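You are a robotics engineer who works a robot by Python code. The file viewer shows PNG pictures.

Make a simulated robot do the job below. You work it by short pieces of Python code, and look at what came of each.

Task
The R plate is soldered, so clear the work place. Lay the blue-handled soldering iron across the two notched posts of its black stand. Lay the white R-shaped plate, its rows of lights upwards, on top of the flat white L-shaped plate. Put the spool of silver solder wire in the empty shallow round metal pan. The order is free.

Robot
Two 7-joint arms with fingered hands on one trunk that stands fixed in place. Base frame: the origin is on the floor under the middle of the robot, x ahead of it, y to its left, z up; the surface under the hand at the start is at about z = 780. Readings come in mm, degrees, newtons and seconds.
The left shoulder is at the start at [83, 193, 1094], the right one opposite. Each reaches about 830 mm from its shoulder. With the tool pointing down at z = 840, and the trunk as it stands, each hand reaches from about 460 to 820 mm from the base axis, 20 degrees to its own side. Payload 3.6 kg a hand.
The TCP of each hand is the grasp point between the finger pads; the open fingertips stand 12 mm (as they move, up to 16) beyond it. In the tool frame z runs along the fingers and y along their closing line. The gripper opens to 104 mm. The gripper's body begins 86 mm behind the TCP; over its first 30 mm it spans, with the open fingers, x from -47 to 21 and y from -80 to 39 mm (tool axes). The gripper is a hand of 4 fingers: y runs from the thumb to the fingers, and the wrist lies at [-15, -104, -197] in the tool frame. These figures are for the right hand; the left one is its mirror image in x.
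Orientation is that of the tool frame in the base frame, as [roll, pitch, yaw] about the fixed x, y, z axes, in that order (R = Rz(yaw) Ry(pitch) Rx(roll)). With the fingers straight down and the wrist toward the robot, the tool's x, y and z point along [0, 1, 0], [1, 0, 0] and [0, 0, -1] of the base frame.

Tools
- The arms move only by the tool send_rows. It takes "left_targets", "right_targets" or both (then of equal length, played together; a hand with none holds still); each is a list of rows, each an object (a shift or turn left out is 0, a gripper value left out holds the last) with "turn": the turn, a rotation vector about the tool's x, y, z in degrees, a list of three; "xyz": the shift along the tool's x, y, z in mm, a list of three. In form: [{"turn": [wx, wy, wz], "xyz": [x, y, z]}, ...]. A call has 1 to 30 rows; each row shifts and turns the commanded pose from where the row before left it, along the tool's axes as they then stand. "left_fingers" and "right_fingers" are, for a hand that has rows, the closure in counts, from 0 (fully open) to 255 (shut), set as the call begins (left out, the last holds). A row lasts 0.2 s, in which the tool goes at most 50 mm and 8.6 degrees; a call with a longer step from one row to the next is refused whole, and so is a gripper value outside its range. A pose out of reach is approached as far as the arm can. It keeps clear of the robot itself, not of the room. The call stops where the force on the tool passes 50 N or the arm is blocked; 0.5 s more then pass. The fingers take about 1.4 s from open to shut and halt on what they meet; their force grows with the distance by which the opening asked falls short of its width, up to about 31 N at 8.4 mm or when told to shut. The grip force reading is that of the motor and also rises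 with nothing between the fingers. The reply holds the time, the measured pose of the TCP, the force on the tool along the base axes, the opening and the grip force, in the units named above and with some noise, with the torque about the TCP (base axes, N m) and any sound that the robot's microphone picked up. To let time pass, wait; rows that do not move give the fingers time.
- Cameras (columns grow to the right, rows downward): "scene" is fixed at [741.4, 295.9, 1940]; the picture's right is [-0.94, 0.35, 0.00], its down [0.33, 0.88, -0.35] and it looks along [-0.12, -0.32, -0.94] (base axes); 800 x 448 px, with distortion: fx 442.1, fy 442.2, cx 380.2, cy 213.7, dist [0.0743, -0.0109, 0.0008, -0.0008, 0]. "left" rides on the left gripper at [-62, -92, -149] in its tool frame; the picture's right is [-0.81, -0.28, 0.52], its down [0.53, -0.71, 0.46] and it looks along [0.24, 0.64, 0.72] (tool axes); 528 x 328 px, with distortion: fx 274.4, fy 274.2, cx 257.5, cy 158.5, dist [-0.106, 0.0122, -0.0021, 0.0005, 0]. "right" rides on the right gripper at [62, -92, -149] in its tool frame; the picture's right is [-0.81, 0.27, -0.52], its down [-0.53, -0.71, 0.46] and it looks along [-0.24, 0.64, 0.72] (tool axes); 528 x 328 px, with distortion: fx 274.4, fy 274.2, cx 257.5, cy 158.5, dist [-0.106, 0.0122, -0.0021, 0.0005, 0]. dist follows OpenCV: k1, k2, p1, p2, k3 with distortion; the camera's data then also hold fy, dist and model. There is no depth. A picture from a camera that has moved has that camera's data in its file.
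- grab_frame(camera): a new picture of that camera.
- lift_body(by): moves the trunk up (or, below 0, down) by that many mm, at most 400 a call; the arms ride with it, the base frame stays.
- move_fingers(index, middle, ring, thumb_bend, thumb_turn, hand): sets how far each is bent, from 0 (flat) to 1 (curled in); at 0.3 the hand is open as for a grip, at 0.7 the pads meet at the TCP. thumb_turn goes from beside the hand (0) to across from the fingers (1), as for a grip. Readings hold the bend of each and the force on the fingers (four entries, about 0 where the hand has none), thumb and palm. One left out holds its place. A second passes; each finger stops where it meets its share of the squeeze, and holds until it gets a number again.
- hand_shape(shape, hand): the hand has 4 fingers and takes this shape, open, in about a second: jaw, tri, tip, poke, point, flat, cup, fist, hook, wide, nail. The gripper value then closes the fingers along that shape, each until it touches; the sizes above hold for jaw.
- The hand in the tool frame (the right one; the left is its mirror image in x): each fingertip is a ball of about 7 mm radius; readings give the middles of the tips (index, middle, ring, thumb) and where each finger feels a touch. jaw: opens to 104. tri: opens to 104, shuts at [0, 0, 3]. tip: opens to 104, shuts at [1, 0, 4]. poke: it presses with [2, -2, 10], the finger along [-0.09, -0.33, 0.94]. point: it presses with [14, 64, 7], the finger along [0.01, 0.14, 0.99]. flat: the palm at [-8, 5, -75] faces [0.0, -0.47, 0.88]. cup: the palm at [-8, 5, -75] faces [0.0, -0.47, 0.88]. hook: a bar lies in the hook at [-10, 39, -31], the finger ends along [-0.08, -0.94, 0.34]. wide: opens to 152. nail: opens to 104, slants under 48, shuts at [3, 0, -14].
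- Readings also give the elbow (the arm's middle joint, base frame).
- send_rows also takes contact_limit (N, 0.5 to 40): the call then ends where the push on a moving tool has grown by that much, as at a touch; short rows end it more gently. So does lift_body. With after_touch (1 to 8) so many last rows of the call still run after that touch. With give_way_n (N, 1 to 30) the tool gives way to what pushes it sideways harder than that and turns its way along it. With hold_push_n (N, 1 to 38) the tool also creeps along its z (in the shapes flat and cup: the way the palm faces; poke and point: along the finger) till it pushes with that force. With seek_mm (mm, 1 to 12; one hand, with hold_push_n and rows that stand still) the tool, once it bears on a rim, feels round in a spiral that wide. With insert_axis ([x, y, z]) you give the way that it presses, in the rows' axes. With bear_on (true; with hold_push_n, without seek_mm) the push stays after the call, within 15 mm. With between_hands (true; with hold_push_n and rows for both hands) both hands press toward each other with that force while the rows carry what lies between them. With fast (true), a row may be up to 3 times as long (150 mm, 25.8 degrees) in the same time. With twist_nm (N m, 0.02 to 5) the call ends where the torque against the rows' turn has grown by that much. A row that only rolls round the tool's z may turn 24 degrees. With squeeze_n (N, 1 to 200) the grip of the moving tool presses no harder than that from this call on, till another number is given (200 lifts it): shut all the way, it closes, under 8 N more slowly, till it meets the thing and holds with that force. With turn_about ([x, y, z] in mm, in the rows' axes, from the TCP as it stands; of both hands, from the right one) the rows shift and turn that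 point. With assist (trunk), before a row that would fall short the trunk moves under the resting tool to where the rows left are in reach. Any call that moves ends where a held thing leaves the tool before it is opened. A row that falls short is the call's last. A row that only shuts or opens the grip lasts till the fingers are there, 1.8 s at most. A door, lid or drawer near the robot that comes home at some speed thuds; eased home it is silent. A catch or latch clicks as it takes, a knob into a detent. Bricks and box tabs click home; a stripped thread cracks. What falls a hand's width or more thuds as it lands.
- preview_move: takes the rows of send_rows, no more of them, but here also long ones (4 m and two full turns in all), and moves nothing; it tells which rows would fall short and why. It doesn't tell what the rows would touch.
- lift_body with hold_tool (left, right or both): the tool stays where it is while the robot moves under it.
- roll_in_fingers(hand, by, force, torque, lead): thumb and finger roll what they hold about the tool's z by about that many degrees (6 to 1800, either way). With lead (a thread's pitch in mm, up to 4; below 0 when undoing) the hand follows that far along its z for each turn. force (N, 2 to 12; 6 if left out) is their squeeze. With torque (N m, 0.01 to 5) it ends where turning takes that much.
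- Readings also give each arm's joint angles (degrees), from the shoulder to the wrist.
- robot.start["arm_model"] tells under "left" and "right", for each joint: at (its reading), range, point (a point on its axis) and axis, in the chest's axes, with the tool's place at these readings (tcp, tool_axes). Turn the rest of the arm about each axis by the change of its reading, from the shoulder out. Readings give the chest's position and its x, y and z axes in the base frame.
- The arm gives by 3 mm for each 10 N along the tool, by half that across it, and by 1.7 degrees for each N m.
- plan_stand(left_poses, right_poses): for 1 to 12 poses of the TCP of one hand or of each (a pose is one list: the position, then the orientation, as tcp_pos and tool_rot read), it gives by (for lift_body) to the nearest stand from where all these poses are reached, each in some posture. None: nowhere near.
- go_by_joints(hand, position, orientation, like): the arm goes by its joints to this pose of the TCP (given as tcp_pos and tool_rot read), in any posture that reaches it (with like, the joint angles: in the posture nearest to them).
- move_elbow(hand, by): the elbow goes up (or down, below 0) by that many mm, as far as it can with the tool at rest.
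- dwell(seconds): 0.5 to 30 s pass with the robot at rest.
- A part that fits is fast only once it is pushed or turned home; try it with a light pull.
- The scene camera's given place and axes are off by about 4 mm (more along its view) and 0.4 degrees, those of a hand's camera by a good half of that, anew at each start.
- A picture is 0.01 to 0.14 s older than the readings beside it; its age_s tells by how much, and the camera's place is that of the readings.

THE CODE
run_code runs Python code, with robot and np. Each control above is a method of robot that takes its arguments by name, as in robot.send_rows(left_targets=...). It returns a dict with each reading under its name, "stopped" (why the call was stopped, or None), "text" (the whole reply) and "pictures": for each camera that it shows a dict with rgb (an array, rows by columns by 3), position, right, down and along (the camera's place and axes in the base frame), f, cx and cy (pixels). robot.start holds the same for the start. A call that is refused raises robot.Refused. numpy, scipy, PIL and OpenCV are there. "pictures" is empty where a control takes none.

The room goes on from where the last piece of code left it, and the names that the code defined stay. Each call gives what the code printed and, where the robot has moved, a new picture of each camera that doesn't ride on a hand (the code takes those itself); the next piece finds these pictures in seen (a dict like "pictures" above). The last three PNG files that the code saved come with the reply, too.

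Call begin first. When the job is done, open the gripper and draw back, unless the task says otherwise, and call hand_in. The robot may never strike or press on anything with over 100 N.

Request:
begin()

```text
The code runs in /workdir/runs/start0.
time: 0.0
left_tcp_pos: [526.6, 247.8, 1009.4]
left_tool_rot: [-179.9, -0.1, 90.0]
left_ft_force: [0.6, -0.3, 0.3]
left_ft_torque: [-0.04, 0.02, 0.0]
left_opening: 104.0
left_grip_force: 0.1
left_shape: jaw
left_bend: [0.3, 0.3, 0.3, 0.3, 0.97]
left_finger forces: [0.0, 0.0, 0.0, 0.0, 0.1, 0.1]
left_fingertips: [[-6.9, 57.9, 3.6], [11.5, 58.8, 4.1], [27.8, 60.5, -0.1], [0.2, -59.1, 2.2]]
left_joint angles: [89.6, 43.9, -20.0, 116.8, 52.3, -112.9, 35.4]
left_elbow: [289.4, 401.7, 988.3]
right_tcp_pos: [482.6, -209.2, 1103.3]
right_tool_rot: [180.0, 0.1, 90.0]
right_ft_force: [0.3, 0.3, 0.7]
right_ft_torque: [0.01, 0.0, 0.0]
right_opening: 103.8
right_grip_force: 0.0
right_shape: jaw
right_bend: [0.3, 0.3, 0.3, 0.3, 0.97]
right_finger forces: [0.1, 0.0, 0.1, 0.1, 0.1, 0.0]
right_fingertips: [[6.3, 58.0, 3.3], [-10.6, 59.0, 4.0], [-28.6, 59.0, 0.0], [0.0, -59.3, 2.3]]
right_joint angles: [118.5, 49.4, -40.0, 117.4, -107.1, 114.9, -127.4]
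right_elbow: [298.6, -416.8, 1096.3]
trunk travel left (down, up): [-325.0, 211.0]
chest position: [66.5, 0.6, 1104.5]
chest axes: [[0.8388, -0.0002, -0.5444], [0.0002, 1.0, 0.0], [0.5444, -0.0001, 0.8388]]
at 0 s; pictures: scene
```

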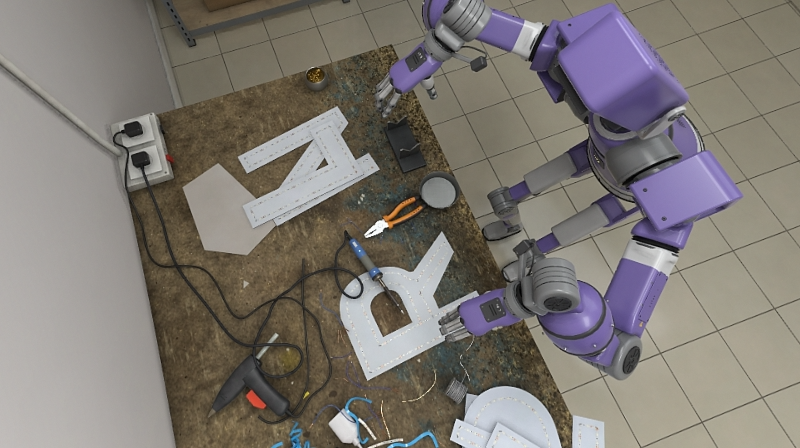

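```python
import numpy as np, cv2
from PIL import Image
print(robot.start.keys())
print(robot.start['arm_model'])
r=robot.grab_frame(camera='scene'); sc=r['pictures']['scene']; print({k:v for k,v in sc.items() if k!='rgb'})
Image.fromarray(sc['rgb']).resize((1600,896),Image.LANCZOS).save('scene.png')
for c in ['left','right']:
    p=robot.grab_frame(camera=c)['pictures'][c]; print({k:v for k,v in p.items() if k!='rgb'})
    Image.fromarray(p['rgb']).resize((1056,656),Image.LANCZOS).save(c+'.png')
```

```text
dict_keys(['stopped', 'text', 'time', 'left_tcp_pos', 'left_tool_rot', 'left_ft_force', 'left_ft_torque', 'left_opening', 'left_grip_force', 'left_shape', 'left_bend', 'left_finger forces', 'left_fingertips', 'left_joint angles', 'left_elbow', 'right_tcp_pos', 'right_tool_rot', 'right_ft_force', 'right_ft_torque', 'right_opening', 'right_grip_force', 'right_shape', 'right_bend', 'right_finger forces', 'right_fingertips', 'right_joint angles', 'right_elbow', 'trunk travel left (down, up)', 'chest position', 'chest axes', 'pictures', 'arm_model'])
{'left': {'at': [89.61, 43.89, -20.0, 116.85, 52.28, -112.91, 35.38], 'range': [[-66.0, 170.0], [-23.0, 147.0], [-147.0, 147.0], [2.0, 144.0], [-164.0, 164.0], [-115.0, 115.0], [-172.0, 172.0]], 'point': [[20.0, 124.6, 0.0], [20.0, 192.6, 0.0], [87.5, 257.5, -0.5], [251.9, 401.7, 25.8], [263.9, 367.4, 115.4], [242.7, 263.0, 279.7], [294.4, 263.0, 260.9]], 'axis': [[0.0, -1.0, 0.0], [0.0068, 0.0, 1.0], [-0.7206, -0.6933, 0.0049], [0.6492, -0.6772, -0.3464], [0.1082, 0.533, -0.8392], [-0.1983, -0.8156, -0.5435], [-0.9394, 0.0, 0.3427]], 'slides': [False, False, False, False, False, False, False], 'tcp': [437.7, 248.0, 171.1], 'tool_axes': [[-0.0002, 1.0, -0.0005], [0.8391, 0.0004, 0.544], [0.544, -0.0003, -0.8391]]}, 'right':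 {'at': [118.54, 49.37, -39.98, 117.4, -107.13, 114.94, -127.36], 'range': [[-66.0, 170.0], [-23.0, 147.0], [-147.0, 147.0], [2.0, 144.0], [-164.0, 164.0], [-115.0, 115.0], [-172.0, 172.0]], 'point': [[20.0, -124.6, 0.0], [20.0, -192.6, 0.0], [73.5, -263.7, 29.1], [200.3, -417.2, 123.5], [196.8, -364.8, 204.6], [156.0, -223.7, 334.1], [207.7, -223.7, 315.3]], 'axis': [[0.0, -1.0, 0.0], [0.4777, 0.0, -0.8785], [0.572, -0.759, 0.311], [-0.8179, -0.499, 0.2866], [-0.208, 0.7207, 0.6613], [-0.2718, 0.6069, -0.7468], [0.9397, -0.0001, -0.342]], 'slides': [False, False, False, False, False, False, False], 'tcp': [351.1, -208.7, 225.6], 'tool_axes': [[0.0001, 1.0, 0.0001], [0.8387, -0.0002, 0.5446], [0.5446, 0.0, -0.8387]]}}
{'position': array([ 741.4,  295.9, 1940. ]), 'right': array([-0.935 ,  0.3546,  0.    ]), 'down': array([ 0.3327,  0.8774, -0.3456]), 'along': array([-0.1225, -0.3231, -0.9384]), 'f': 442.1, 'cx': 380.2, 'cy': 213.7, 'fy': 442.2, 'dist': array([ 0.0743, -0.0109,  0.0008, -0.0008,  0.    ]), 'model': 'radial', 'age_s': 0.052}
{'position': array([ 434. ,  186.8, 1159.5]), 'right': array([-0.275 , -0.8113, -0.5159]), 'down': array([-0.7132,  0.532 , -0.4565]), 'along': array([ 0.6448,  0.2423, -0.7248]), 'f': 274.4, 'cx': 257.5, 'cy': 158.5, 'fy': 274.2, 'dist': array([-0.106 ,  0.0122, -0.0021,  0.0005,  0.    ]), 'model': 'radial', 'age_s': 0.019}
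{'position': array([ 390. , -148.2, 1251.6]), 'right': array([ 0.2739, -0.8099,  0.5187]), 'down': array([-0.7133, -0.5328, -0.4552]), 'along': array([ 0.645 , -0.2454, -0.7237]), 'f': 274.4, 'cx': 257.5, 'cy': 158.5, 'fy': 274.2, 'dist': array([-0.106 ,  0.0122, -0.0021,  0.0005,  0.    ]), 'model': 'radial', 'age_s': 0.049}
at 0 s; pictures: scene.png, left.png, right.png
```

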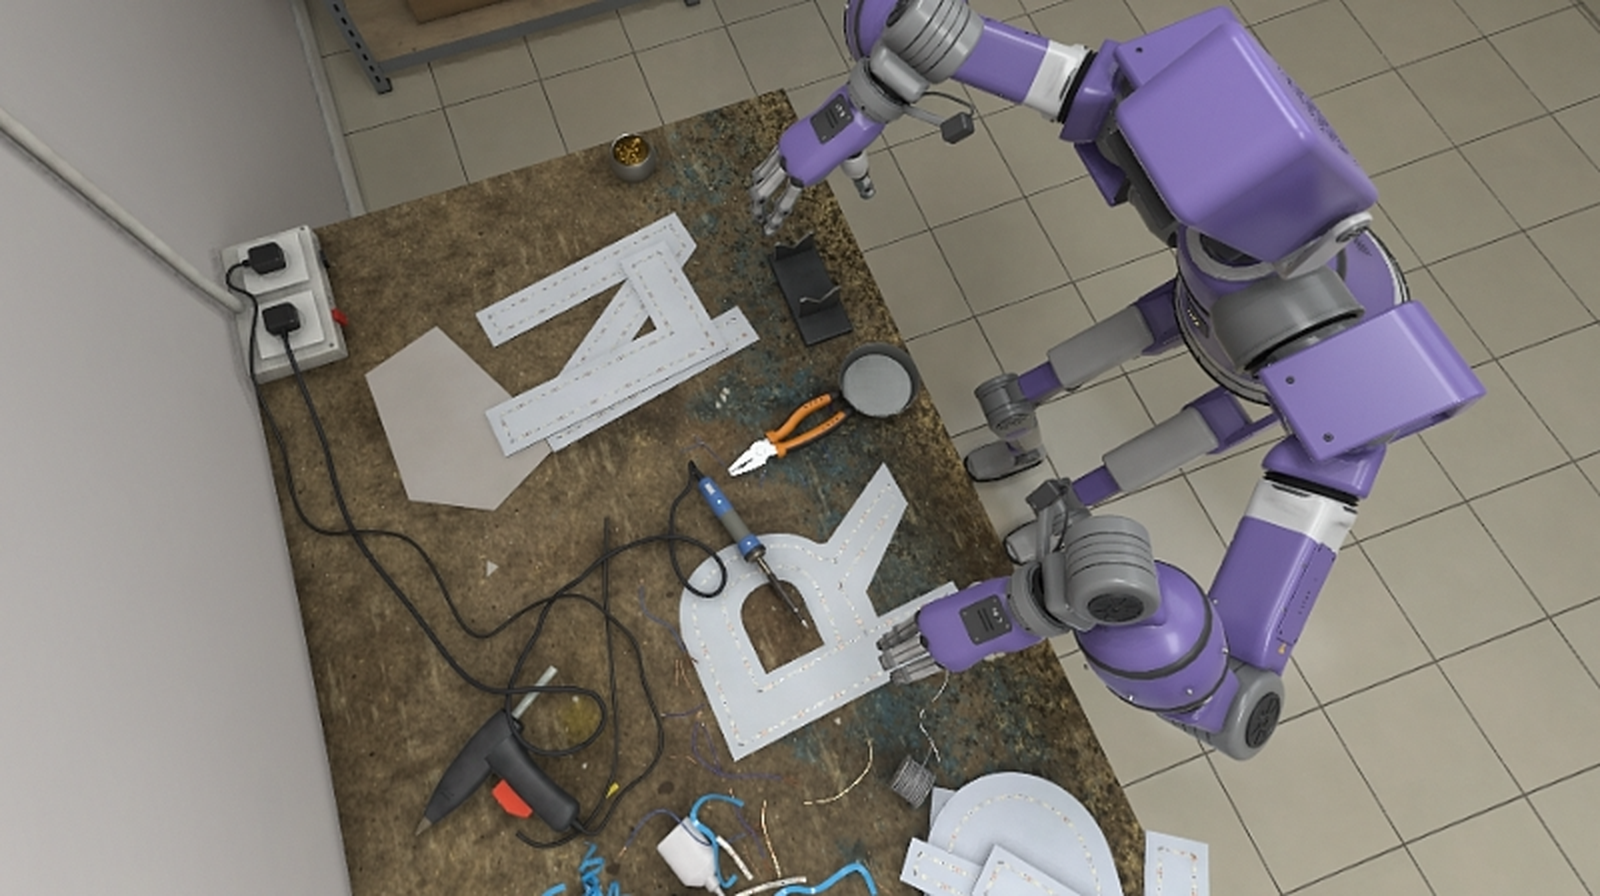

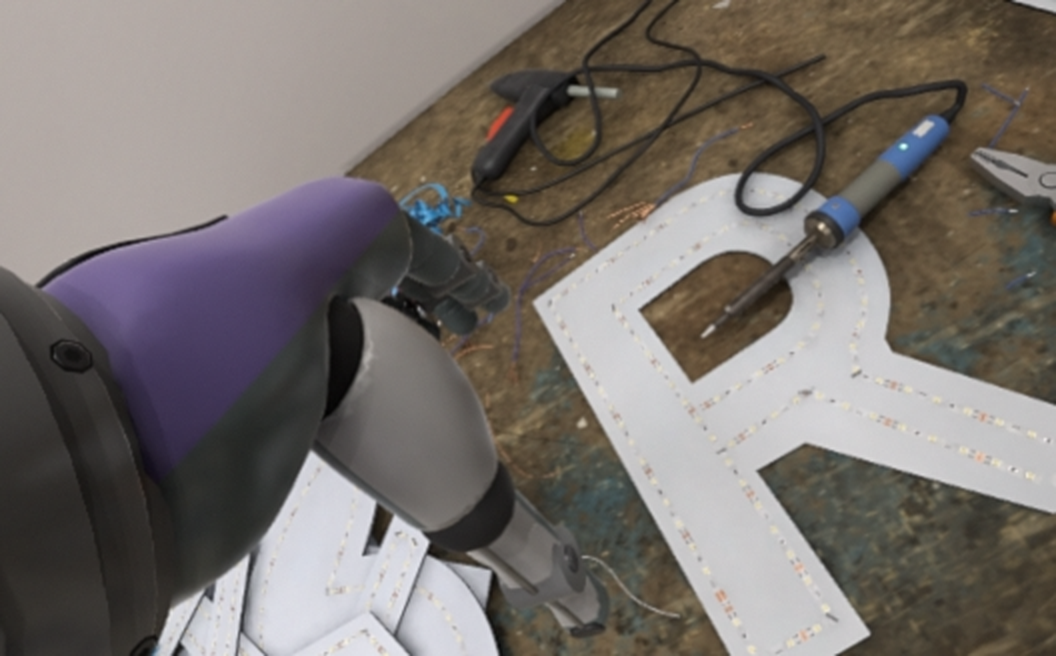

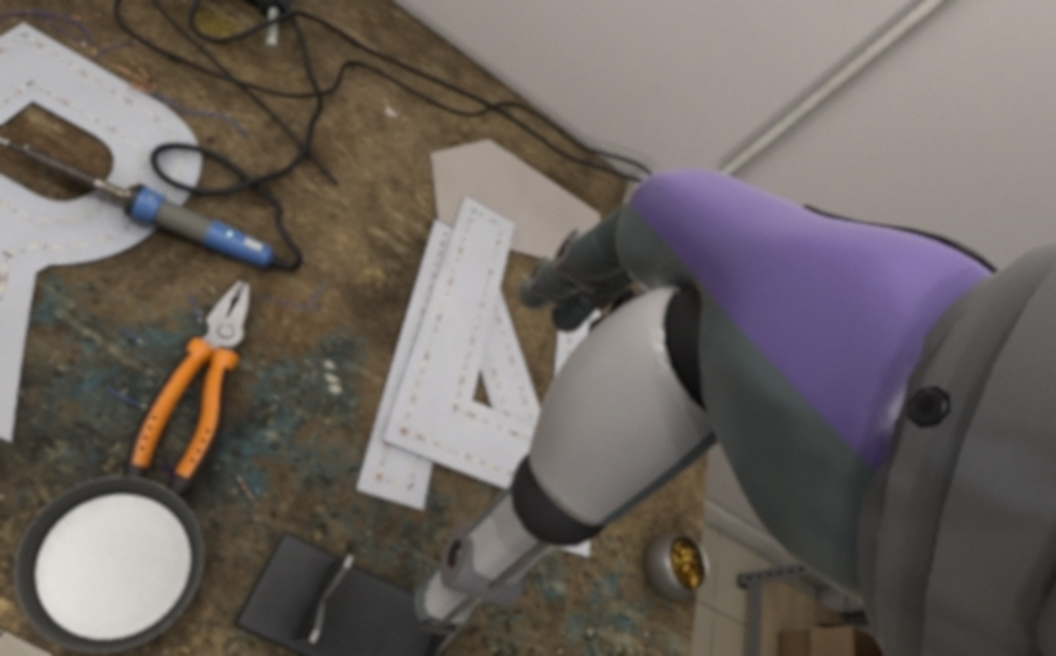

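```python
from scipy.spatial.transform import Rotation as Rot
np.set_printoptions(precision=1,suppress=True,linewidth=160)
def Kof(p): return np.array([[p['f'],0,p['cx']],[0,p['fy'],p['cy']],[0,0,1.]])
def Cof(p): return np.array([p['right'],p['down'],p['along']],float)  # rows
def ray(p,u,v):
    x=cv2.undistortPointsIter(np.array([[[u,v]]],float),Kof(p),np.array(p['dist'],float),None,None,(3,100,1e-9))[0,0]
    d=Cof(p).T@np.array([x[0],x[1],1.]); return np.array(p['position'],float),d/np.linalg.norm(d)
def hit(p,u,v,z=780):
    o,d=ray(p,u,v); return o+d*(z-o[2])/d[2]
def proj(p,P):
    P=np.atleast_2d(np.array(P,float)); Q=(P-np.array(p['position']))@Cof(p).T
    uv,_=cv2.projectPoints(Q,np.zeros(3),np.zeros(3),Kof(p),np.array(p['dist'],float)); return uv[:,0]
def tri(obs):
    A=np.zeros((3,3));b=np.zeros(3)
    rs=[ray(*o) for o in obs]
    for o,d in rs:
        M=np.eye(3)-np.outer(d,d);A+=M;b+=M@o
    X=np.linalg.solve(A,b)
    return X,[round(float(np.linalg.norm(np.cross(X-o,d))),1) for o,d in rs]
def ortho(p,x0,x1,y0,y1,z=780,s=2.,grid=50,name=None):
    # top view: up = +x, left = +y
    H=int((x1-x0)*s);W=int((y1-y0)*s)
    jj,ii=np.meshgrid(np.arange(W),np.arange(H))
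    P=np.stack([x1-ii/s,y1-jj/s,np.full(ii.shape,z,float)],-1).reshape(-1,3)
    Q=(P-np.array(p['position']))@Cof(p).T
    x=Q[:,0]/Q[:,2];y=Q[:,1]/Q[:,2];r2=x*x+y*y;k1,k2,p1,p2,k3=p['dist']
    f=1+k1*r2+k2*r2*r2
    xd=x*f+2*p1*x*y+p2*(r2+2*x*x);yd=y*f+p1*(r2+2*y*y)+2*p2*x*y
    u=p['f']*xd+p['cx'];v=p['fy']*yd+p['cy']
    bad=(Q[:,2]<=0)|(r2>2.5);u[bad]=-99
    im=cv2.remap(np.ascontiguousarray(p['rgb']),u.reshape(H,W).astype('f4'),v.reshape(H,W).astype('f4'),cv2.INTER_CUBIC)
    if grid:
        ov=im.copy()
        for gx in range(int(np.ceil(x0/grid))*grid,int(x1)+1,grid):
            i=int((x1-gx)*s);cv2.line(ov,(0,i),(W,i),(0,255,255),1);cv2.putText(im,str(gx),(2,i-2),0,0.45,(255,255,0),1);cv2.putText(ov,str(gx),(2,i-2),0,0.45,(255,255,0),1)
        for gy in range(int(np.ceil(y0/grid))*grid,int(y1)+1,grid):
            j=int((y1-gy)*s);cv2.line(ov,(j,0),(j,H),(0,255,255),1);cv2.putText(im,str(gy),(j+2,12),0,0.45,(255,255,0),1);cv2.putText(ov,str(gy),(j+2,12),0,0.45,(255,255,0),1)
        im=cv2.addWeighted(im,0.7,ov,0.3,0)
    if name: Image.fromarray(im).save(name)
    return im
def crop(p,u0,v0,u1,v1,s,name):
    Image.fromarray(p['rgb'][v0:v1,u0:u1]).resize(((u1-u0)*s,(v1-v0)*s),Image.BICUBIC).save(name)
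def snap(c): return robot.grab_frame(camera=c)['pictures'][c]
S0=sc; L0=snap('left'); R0=snap('right')
ortho(S0,300,1150,-550,600,s=1.3,name='o.png')
crop(S0,360,100,480,220,8,'a.png')
crop(S0,330,220,500,420,5,'b.png')
```

```text
at 0 s; pictures: o.png, a.png, b.png
```

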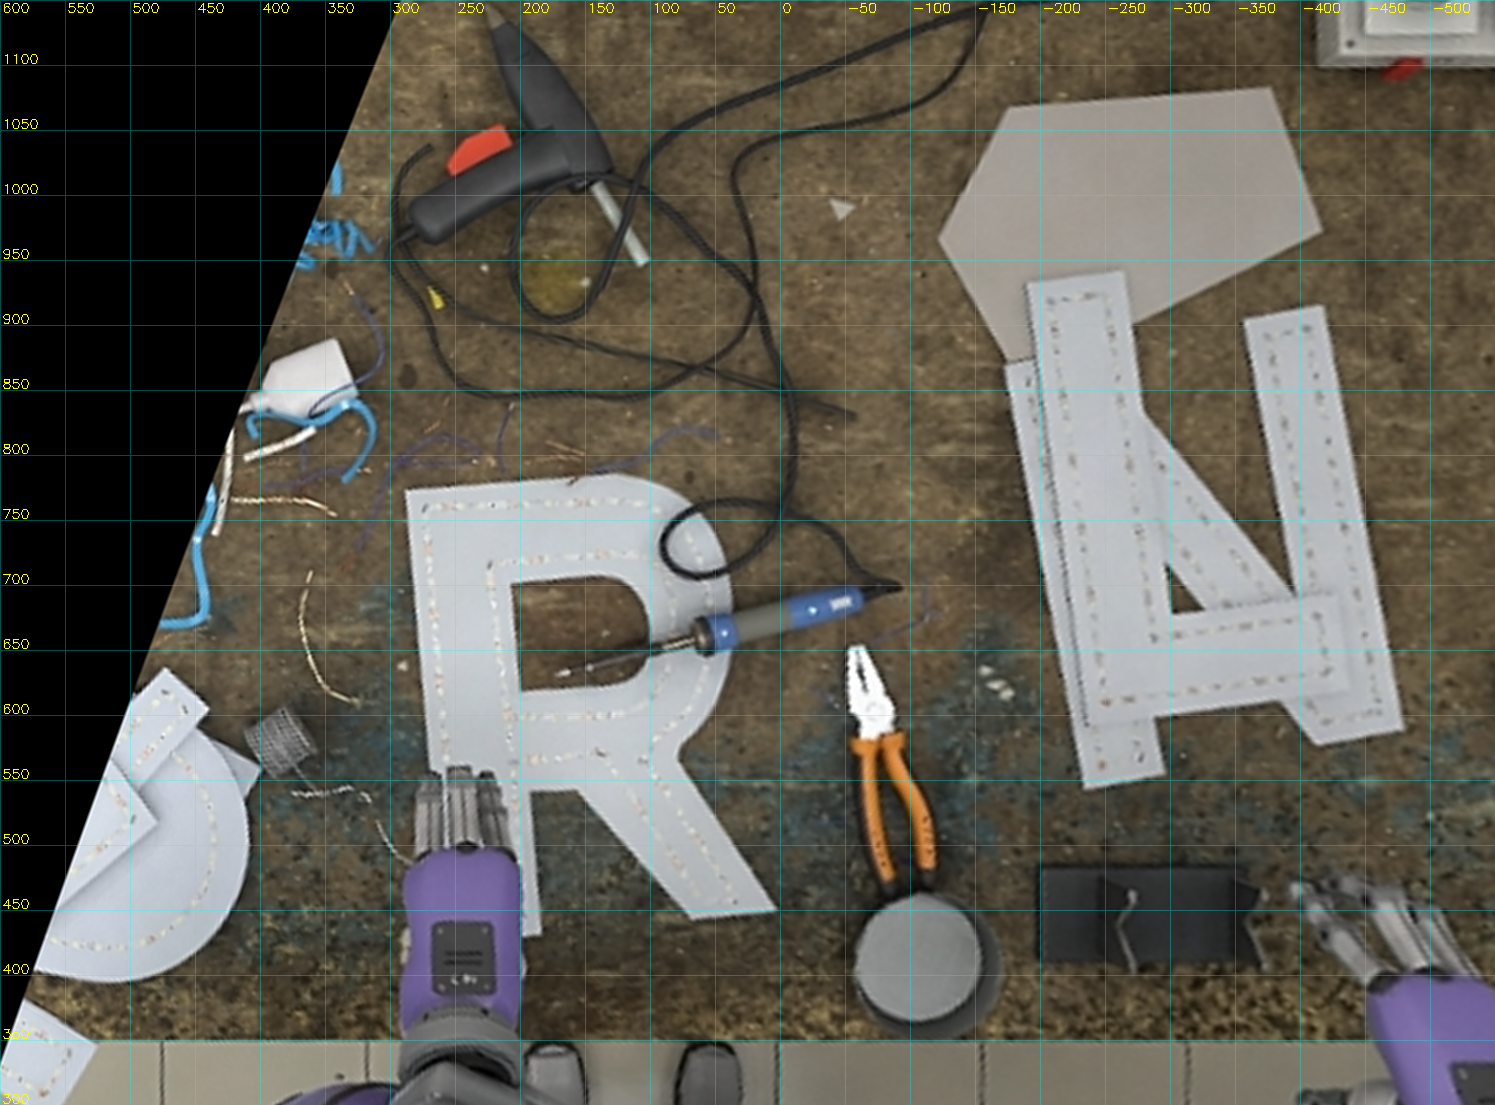

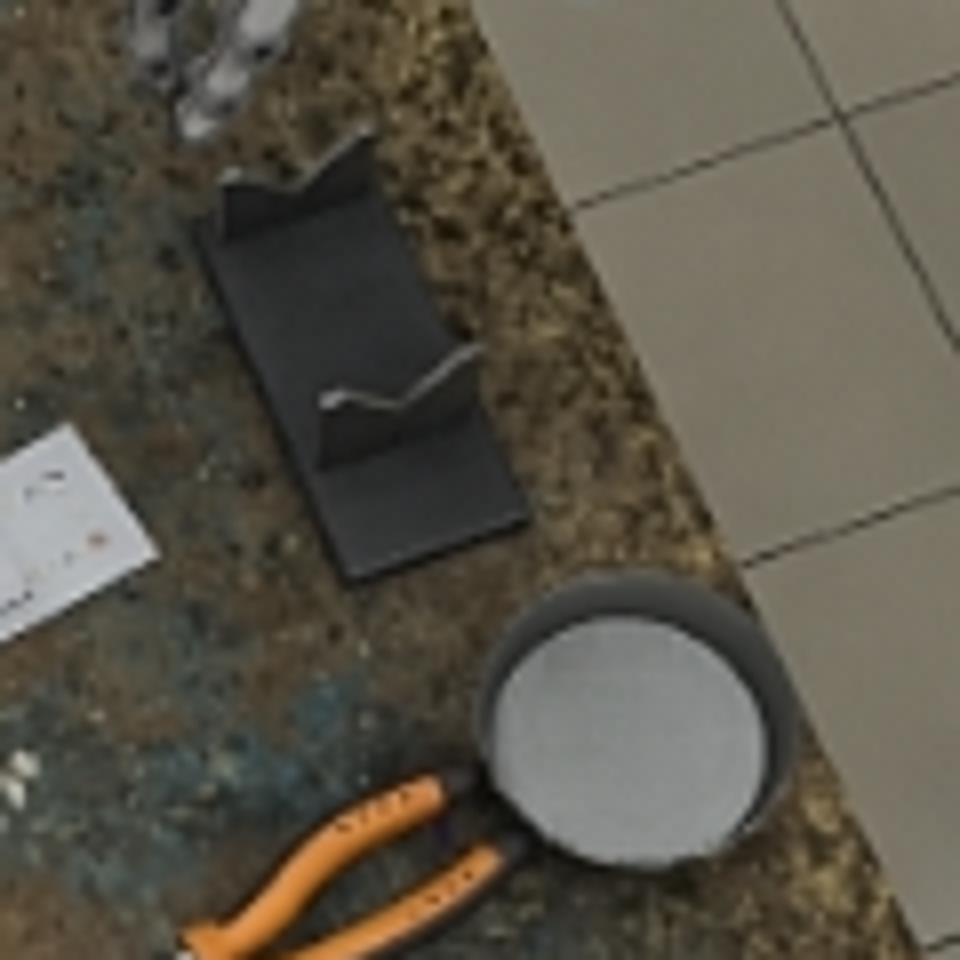

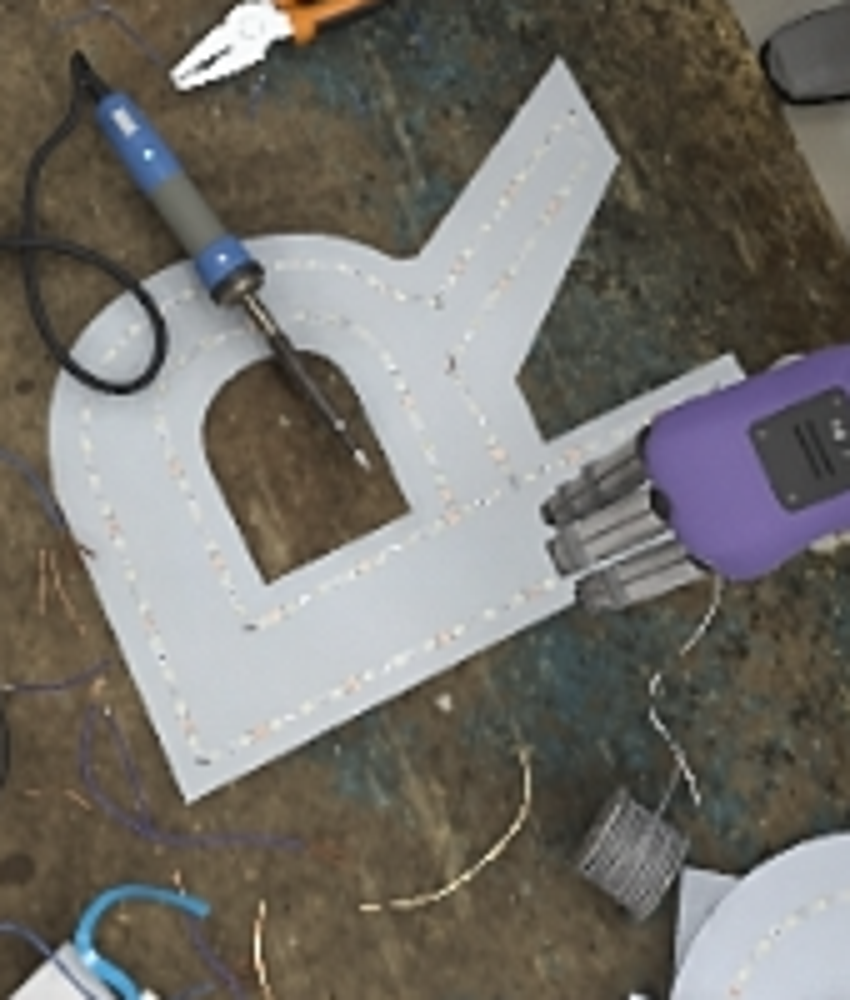

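```python
ST=dict(robot.start)
def upd(r):
    global ST
    ST.update({k:v for k,v in r.items() if k!='pictures'}); return r
def Rm(rpy): return Rot.from_euler('xyz',rpy,degrees=True).as_matrix()
def rpy(R): return Rot.from_matrix(R).as_euler('xyz',degrees=True)
def pose(h): return np.array(ST[h+'_tcp_pos'],float),Rm(ST[h+'_tool_rot'])
def Rz(a): return Rot.from_euler('z',a,degrees=True).as_matrix()
def Rx(a): return Rot.from_euler('x',a,degrees=True).as_matrix()
def Ry(a): return Rot.from_euler('y',a,degrees=True).as_matrix()
DOWN=np.array([[0,1,0],[1,0,0],[0,0,-1.]]).T
def D(a=0): return Rz(a)@DOWN
def mkrows(p0,R0,p1,R1,step=30,ang=6,n=None):
    rv=Rot.from_matrix(R0.T@R1).as_rotvec(degrees=True); dp=np.array(p1,float)-p0
    if n is None: n=max(1,int(np.ceil(max(np.linalg.norm(dp)/step,np.linalg.norm(rv)/ang))))
    rows=[];R=R0.copy();dR=Rot.from_rotvec(rv/n,degrees=True).as_matrix()
    for i in range(n):
        rows.append({'xyz':[float(x) for x in R.T@dp/n],'turn':[float(x) for x in rv/n]});R=R@dR
    return rows
def show(h):
    print(h,'t',ST['time'],'pos',ST[h+'_tcp_pos'],'rot',ST[h+'_tool_rot'],'F',ST[h+'_ft_force'],'T',ST[h+'_ft_torque'],'open',ST[h+'_opening'],'grip',ST[h+'_grip_force'],'stop',ST.get('stopped'))
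def full(h):
    show(h); print('   ',{k:ST[h+'_'+k] for k in ['shape','bend','finger forces','fingertips','joint angles','elbow']})
def extra(r):
    ls=[l for l in r['text'].split('\n') if not any(l.startswith(k) for k in ['left_','right_','time','chest','trunk travel'])]
    if ls: print('  >>',' | '.join(ls))
def mv(h,p=None,R=None,step=30,ang=6,q=False,**kw):
    p0,R0=pose(h)
    if p is None:p=p0
    if R is None:R=R0
    rows=mkrows(p0,R0,p,R,step,ang)
    for i in range(0,len(rows),30):
        r=upd(robot.send_rows(**{h+'_targets':rows[i:i+30]},**kw))
        if r['stopped']:break
    if not q: show(h); extra(r)
    return r
def rel(h,d,**kw):
    p0,R0=pose(h); return mv(h,p0+np.array(d,float),R0,**kw)
def prev(h,wps):
    p0,R0=pose(h);rows=[]
    for p,R in wps:
        rows+=mkrows(p0,R0,p,R,n=1);p0=np.array(p,float);R0=R
    r=robot.preview_move(**{h+'_targets':rows}); print(r['text']); return r
def save(p,name,s=2): Image.fromarray(p['rgb']).resize((p['rgb'].shape[1]*s,p['rgb'].shape[0]*s),Image.BICUBIC).save(name)
prev('left',[([520,450,960],D(0))])
prev('left',[([520,450,960],D(30))])
```

```text
every row is in reach
left fingertips at the last pose, as now bent (base frame): [[578.0, 444.0, 957.0], [579.0, 461.0, 956.0], [580.0, 478.0, 960.0], [461.0, 450.0, 958.0]]
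every row is in reach
left fingertips at the last pose, as now bent (base frame): [[573.0, 474.0, 957.0], [565.0, 489.0, 956.0], [558.0, 504.0, 960.0], [469.0, 421.0, 958.0]]
at 0 s; pictures: scene
```

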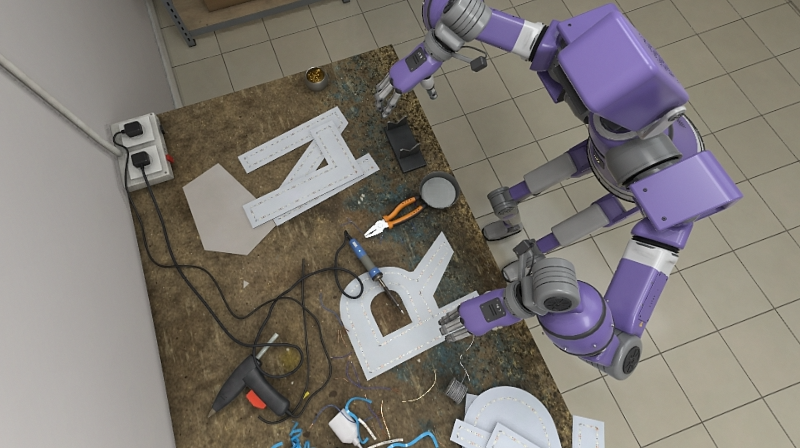

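```python
mv('left',[520,450,960],D(0)); full('left')
L1=snap('left'); save(L1,'l1.png')
mv('left',[540,440,880],D(0)); full('left')
L2=snap('left'); save(L2,'l2.png')
S1=snap('scene')
```

```text
left t 1.9 pos [518.1, 452.0, 959.2] rot [-179.9, 0.0, 90.0] F [-0.3, 1.0, -0.3] T [-0.01, -0.02, 0.03] open 104.0 grip 0.1 stop None
  >> left joints allow a turn about the tool's z of: [80.0, -70.0]
left t 1.9 pos [518.1, 452.0, 959.2] rot [-179.9, 0.0, 90.0] F [-0.3, 1.0, -0.3] T [-0.01, -0.02, 0.03] open 104.0 grip 0.1 stop None
    {'shape': 'jaw', 'bend': [0.3, 0.3, 0.3, 0.3, 0.97], 'finger forces': [0.0, 0.1, 0.0, 0.0, 0.0, 0.0], 'fingertips': [[-6.9, 57.9, 3.6], [11.5, 58.8, 4.1], [27.8, 60.5, -0.1], [0.2, -59.1, 2.2]], 'joint angles': [63.4, 72.2, -4.3, 98.8, 70.8, -82.1, 9.8], 'elbow': [158.0, 490.2, 1025.9]}
left t 3.0 pos [540.3, 438.8, 879.0] rot [-179.8, -0.1, 90.0] F [0.4, 0.1, -0.5] T [0.0, -0.02, 0.03] open 104.0 grip 0.1 stop None
  >> left joints allow a turn about the tool's z of: [100.0, -170.0]
left t 3.0 pos [540.3, 438.8, 879.0] rot [-179.8, -0.1, 90.0] F [0.4, 0.1, -0.5] T [0.0, -0.02, 0.03] open 104.0 grip 0.1 stop None
    {'shape': 'jaw', 'bend': [0.3, 0.3, 0.3, 0.3, 0.97], 'finger forces': [0.0, 0.0, 0.1, 0.0, 0.0, 0.0], 'fingertips': [[-6.9, 57.9, 3.6], [11.5, 58.8, 4.1], [27.8, 60.5, -0.1], [0.2, -59.1, 2.2]], 'joint angles': [57.1, 66.6, -7.6, 97.6, 63.4, -73.5, 10.4], 'elbow': [162.5, 474.9, 989.7]}
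at 3 s; pictures: scene, l1.png, l2.png
```

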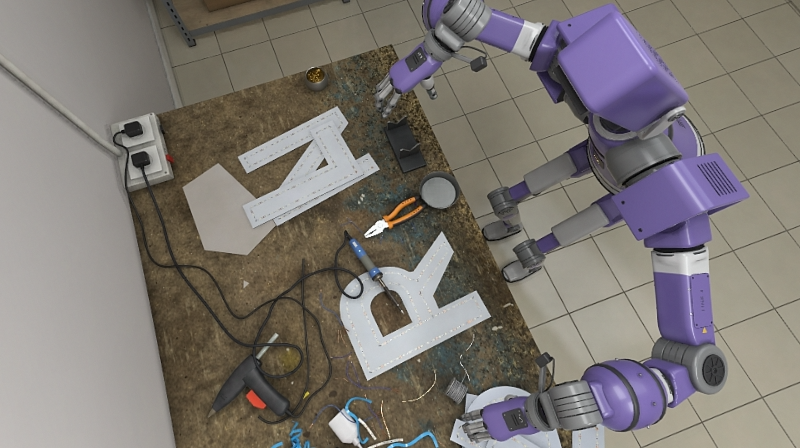

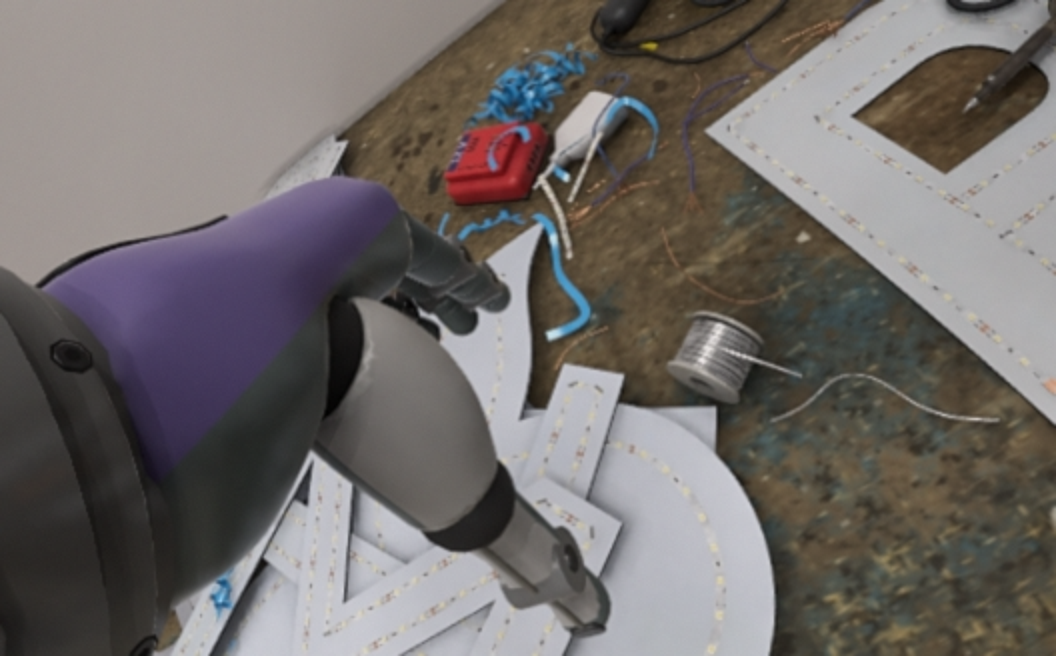

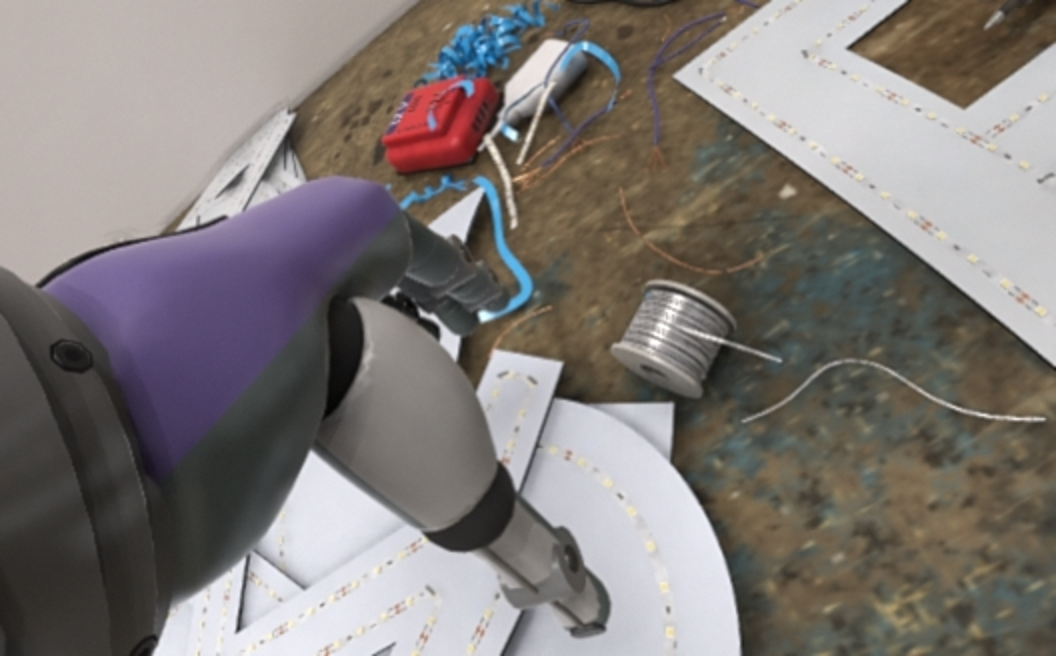

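```python
# R top-left corner
print(tri([(L0,533/2,302/2),(L1,706/2,131/2),(L2,674/2,76/2)]))
print(tri([(L0,533/2,302/2),(L1,706/2,131/2),(L2,674/2,76/2),(S0,330+188/5-.5,220+802/5-.5),(R0,23/2,22/2)]))
print(tri([(L0,693/2,382/2),(L1,947/2,174/2),(L2,964/2,108/2),(S0,330+412/5-.5,220+511/5-.5)]))
a=ortho(L2,500,660,300,460,z=802,s=5,grid=20); b=ortho(L1,500,660,300,460,z=802,s=5,grid=20); c=ortho(S1,500,660,300,460,z=802,s=5,grid=20)
Image.fromarray(np.hstack([a,b,c])).save('a.png')
ortho(S1,380,820,-120,330,z=782,s=2.5,grid=50,name='b.png')
ortho(L0,380,820,-120,330,z=782,s=2.5,grid=50,name='c.png')
```

```text
(array([771.3, 290.1, 782.5]), [1.2, 0.6, 0.8])
(array([772.9, 289.4, 781.6]), [1.6, 0.7, 1.1, 1.5, 1.6])
(array([619.2, 201.6, 781.4]), [1.6, 0.4, 1.1, 1.7])
at 3 s; pictures: b.png, c.png
```

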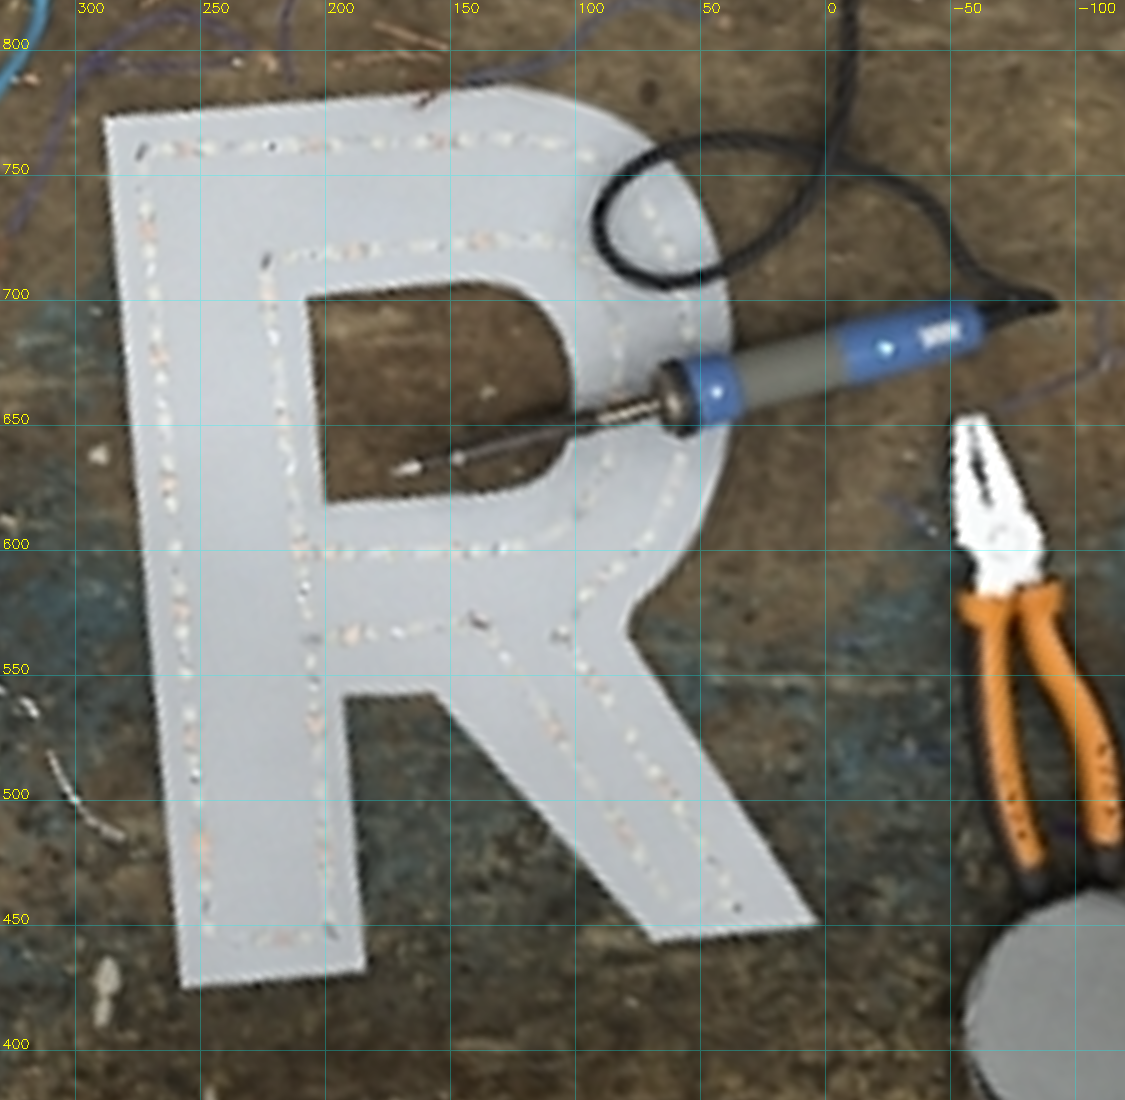

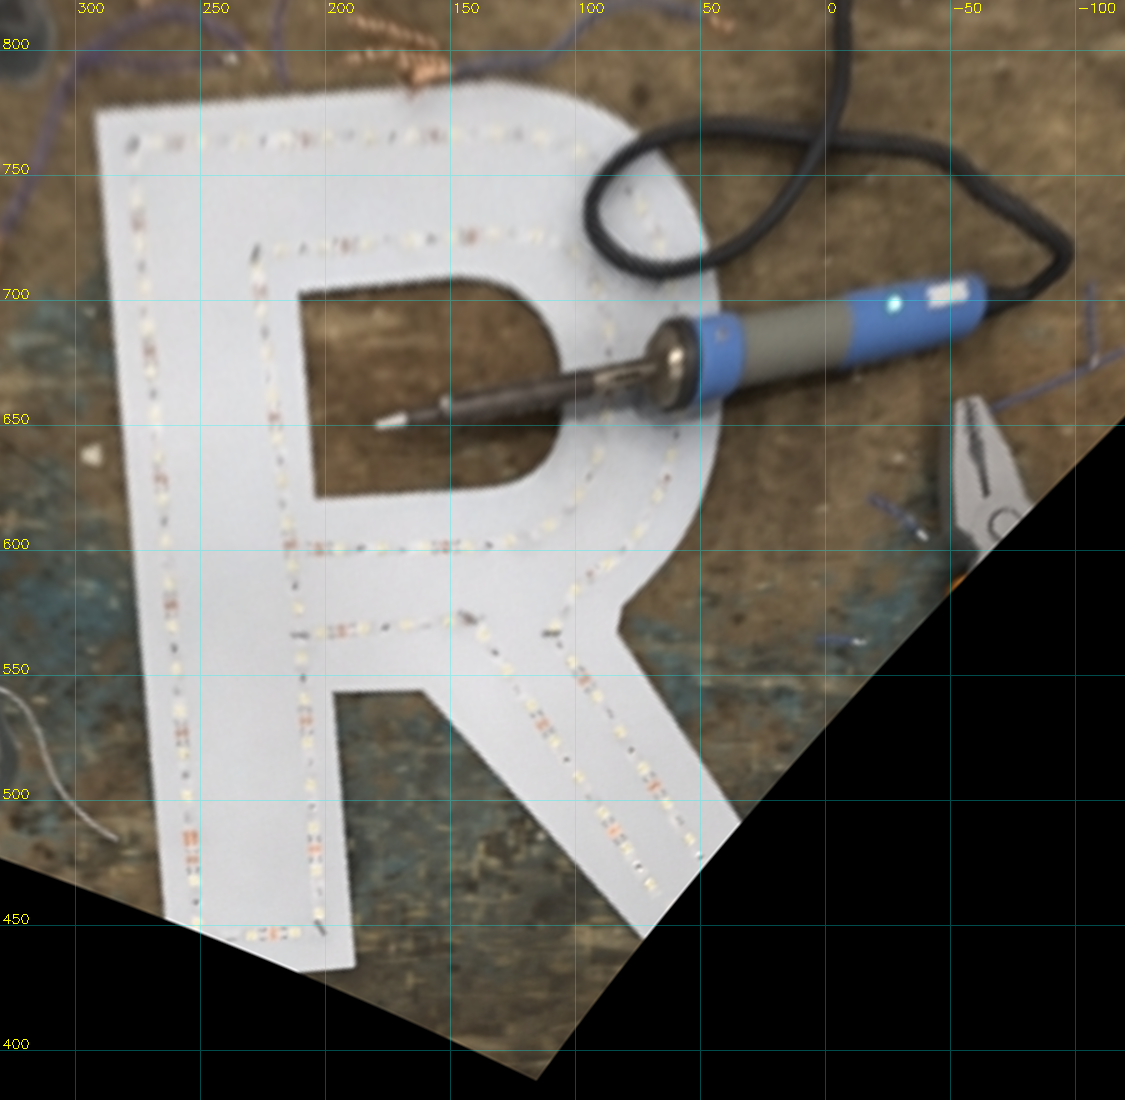

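View /workdir/runs/start0/a.png

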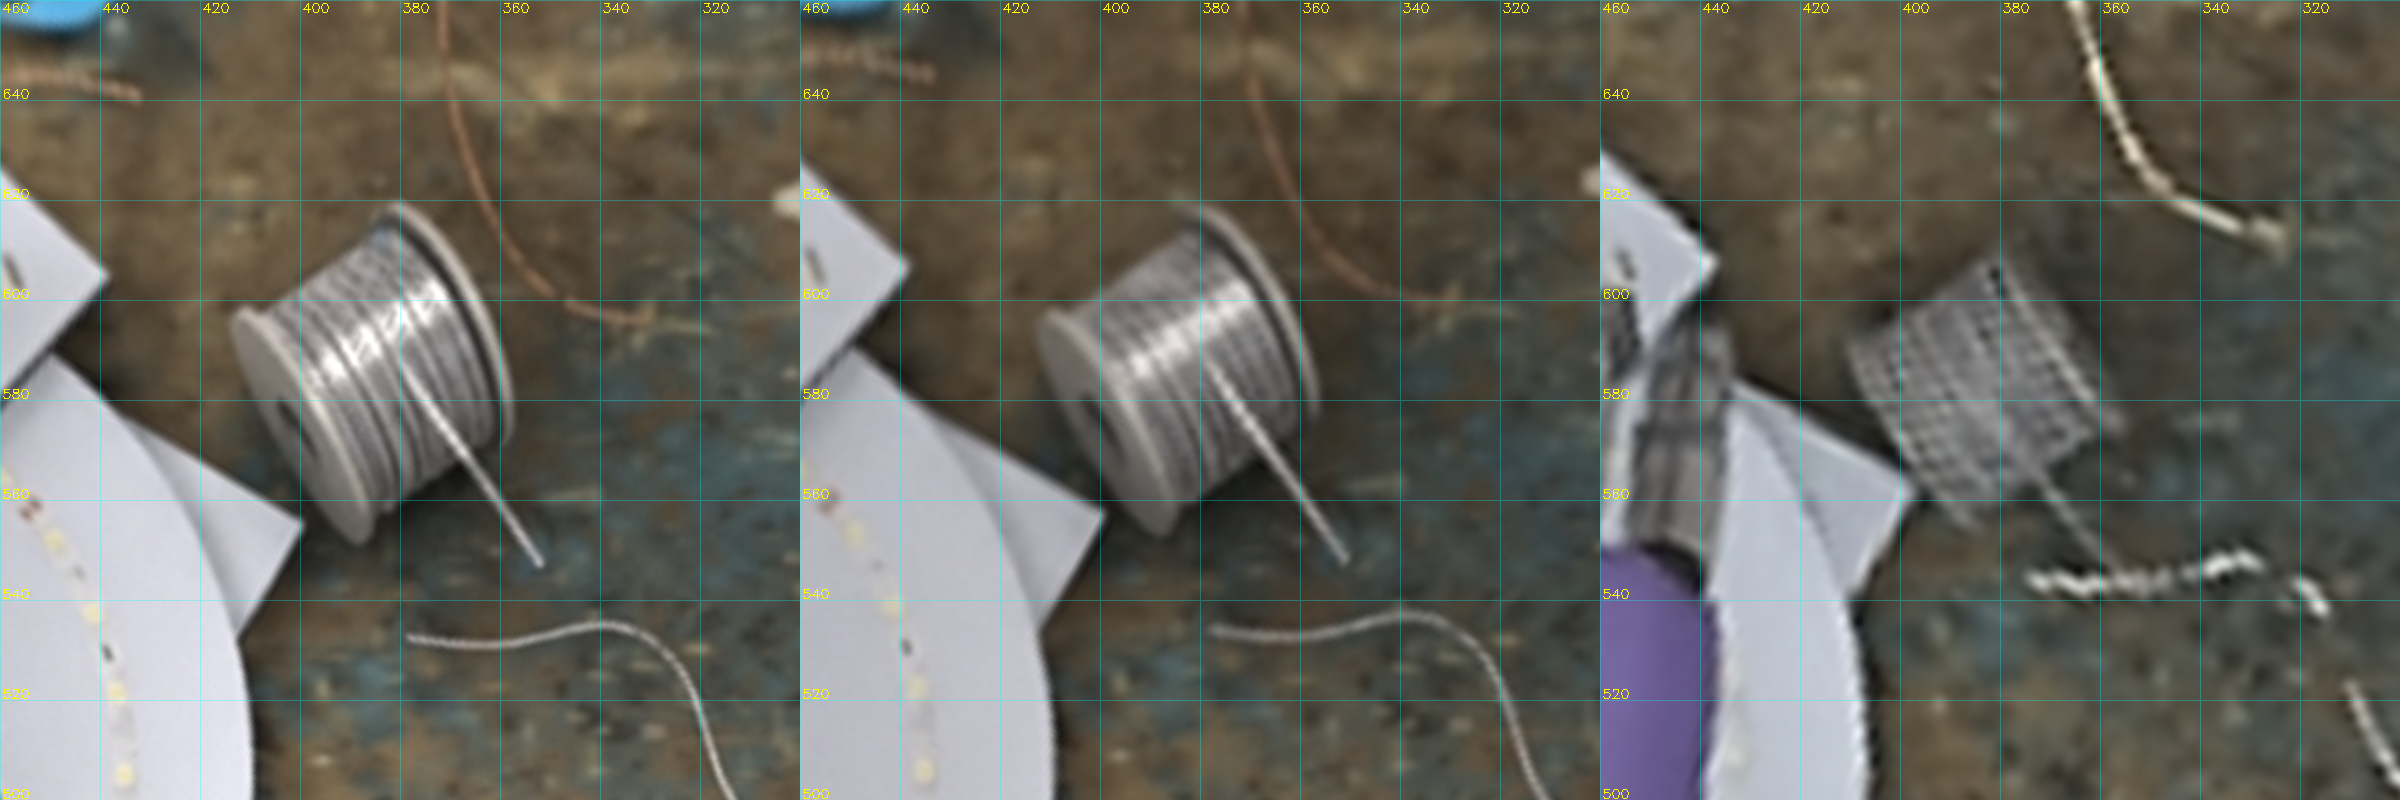

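```python
mv('left',[520,400,980],D(0))
prev('right',[([450,-390,930],D(0))])
mv('right',[450,-390,930],D(0)); full('right')
R1=snap('right'); save(R1,'r1.png')
mv('right',[500,-420,900],D(50)); full('right')
R2=snap('right'); save(R2,'r2.png')
```

```text
left t 4.2 pos [520.4, 398.7, 982.6] rot [179.4, 0.1, 90.1] F [0.0, -0.2, 0.2] T [0.0, -0.03, -0.04] open 104.0 grip 0.1 stop None
  >> left joints allow a turn about the tool's z of: [100.0, -160.0]
every row is in reach
right fingertips at the last pose, as now bent (base frame): [[509.0, -383.0, 926.0], [510.0, -400.0, 925.0], [510.0, -417.0, 929.0], [392.0, -389.0, 927.0]]
right t 6.3 pos [452.9, -390.8, 930.0] rot [180.0, 0.0, 90.0] F [-0.2, -0.2, 0.1] T [0.0, -0.02, -0.01] open 103.7 grip 0.1 stop None
  >> right joints allow a turn about the tool's z of: [70.0, -10.0]
right t 6.3 pos [452.9, -390.8, 930.0] rot [180.0, 0.0, 90.0] F [-0.2, -0.2, 0.1] T [0.0, -0.02, -0.01] open 103.7 grip 0.1 stop None
    {'shape': 'jaw', 'bend': [0.3, 0.3, 0.3, 0.3, 0.97], 'finger forces': [0.1, 0.0, 0.0, 0.1, 0.0, 0.0], 'fingertips': [[6.3, 58.0, 3.3], [-10.6, 59.0, 4.0], [-28.6, 59.0, 0.0], [0.0, -59.3, 2.3]], 'joint angles': [88.7, 97.8, -52.4, 122.1, -102.3, 57.8, -149.2], 'elbow': [74.0, -504.4, 1118.2]}
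right t 7.6 pos [464.9, -396.4, 921.2] rot [-179.9, 0.0, 103.6] F [1.3, 0.2, 0.2] T [0.06, 0.01, -0.03] open 103.7 grip 0.0 stop None
  >> right hand out of reach, approached as far as the arm can: row 3 (row 3: joint 7 at its end (1 is at the shoulder); short by 4.0 mm and 3.0 degrees) | right joints allow a turn about the tool's z of: [80.0, 0.0]
right t 7.6 pos [464.9, -396.4, 921.2] rot [-179.9, 0.0, 103.6] F [1.3, 0.2, 0.2] T [0.06, 0.01, -0.03] open 103.7 grip 0.0 stop None
    {'shape': 'jaw', 'bend': [0.3, 0.3, 0.3, 0.3, 0.97], 'finger forces': [0.0, 0.0, 0.1, 0.0, 0.0, 0.1], 'fingertips': [[6.3, 58.0, 3.3], [-10.6, 59.0, 4.0], [-28.6, 59.0, 0.0], [0.0, -59.3, 2.3]], 'joint angles': [86.3, 95.8, -51.6, 114.3, -90.7, 53.6, -172.4], 'elbow': [84.4, -505.0, 1114.6]}
at 8 s; pictures: scene, r1.png, r2.png
```

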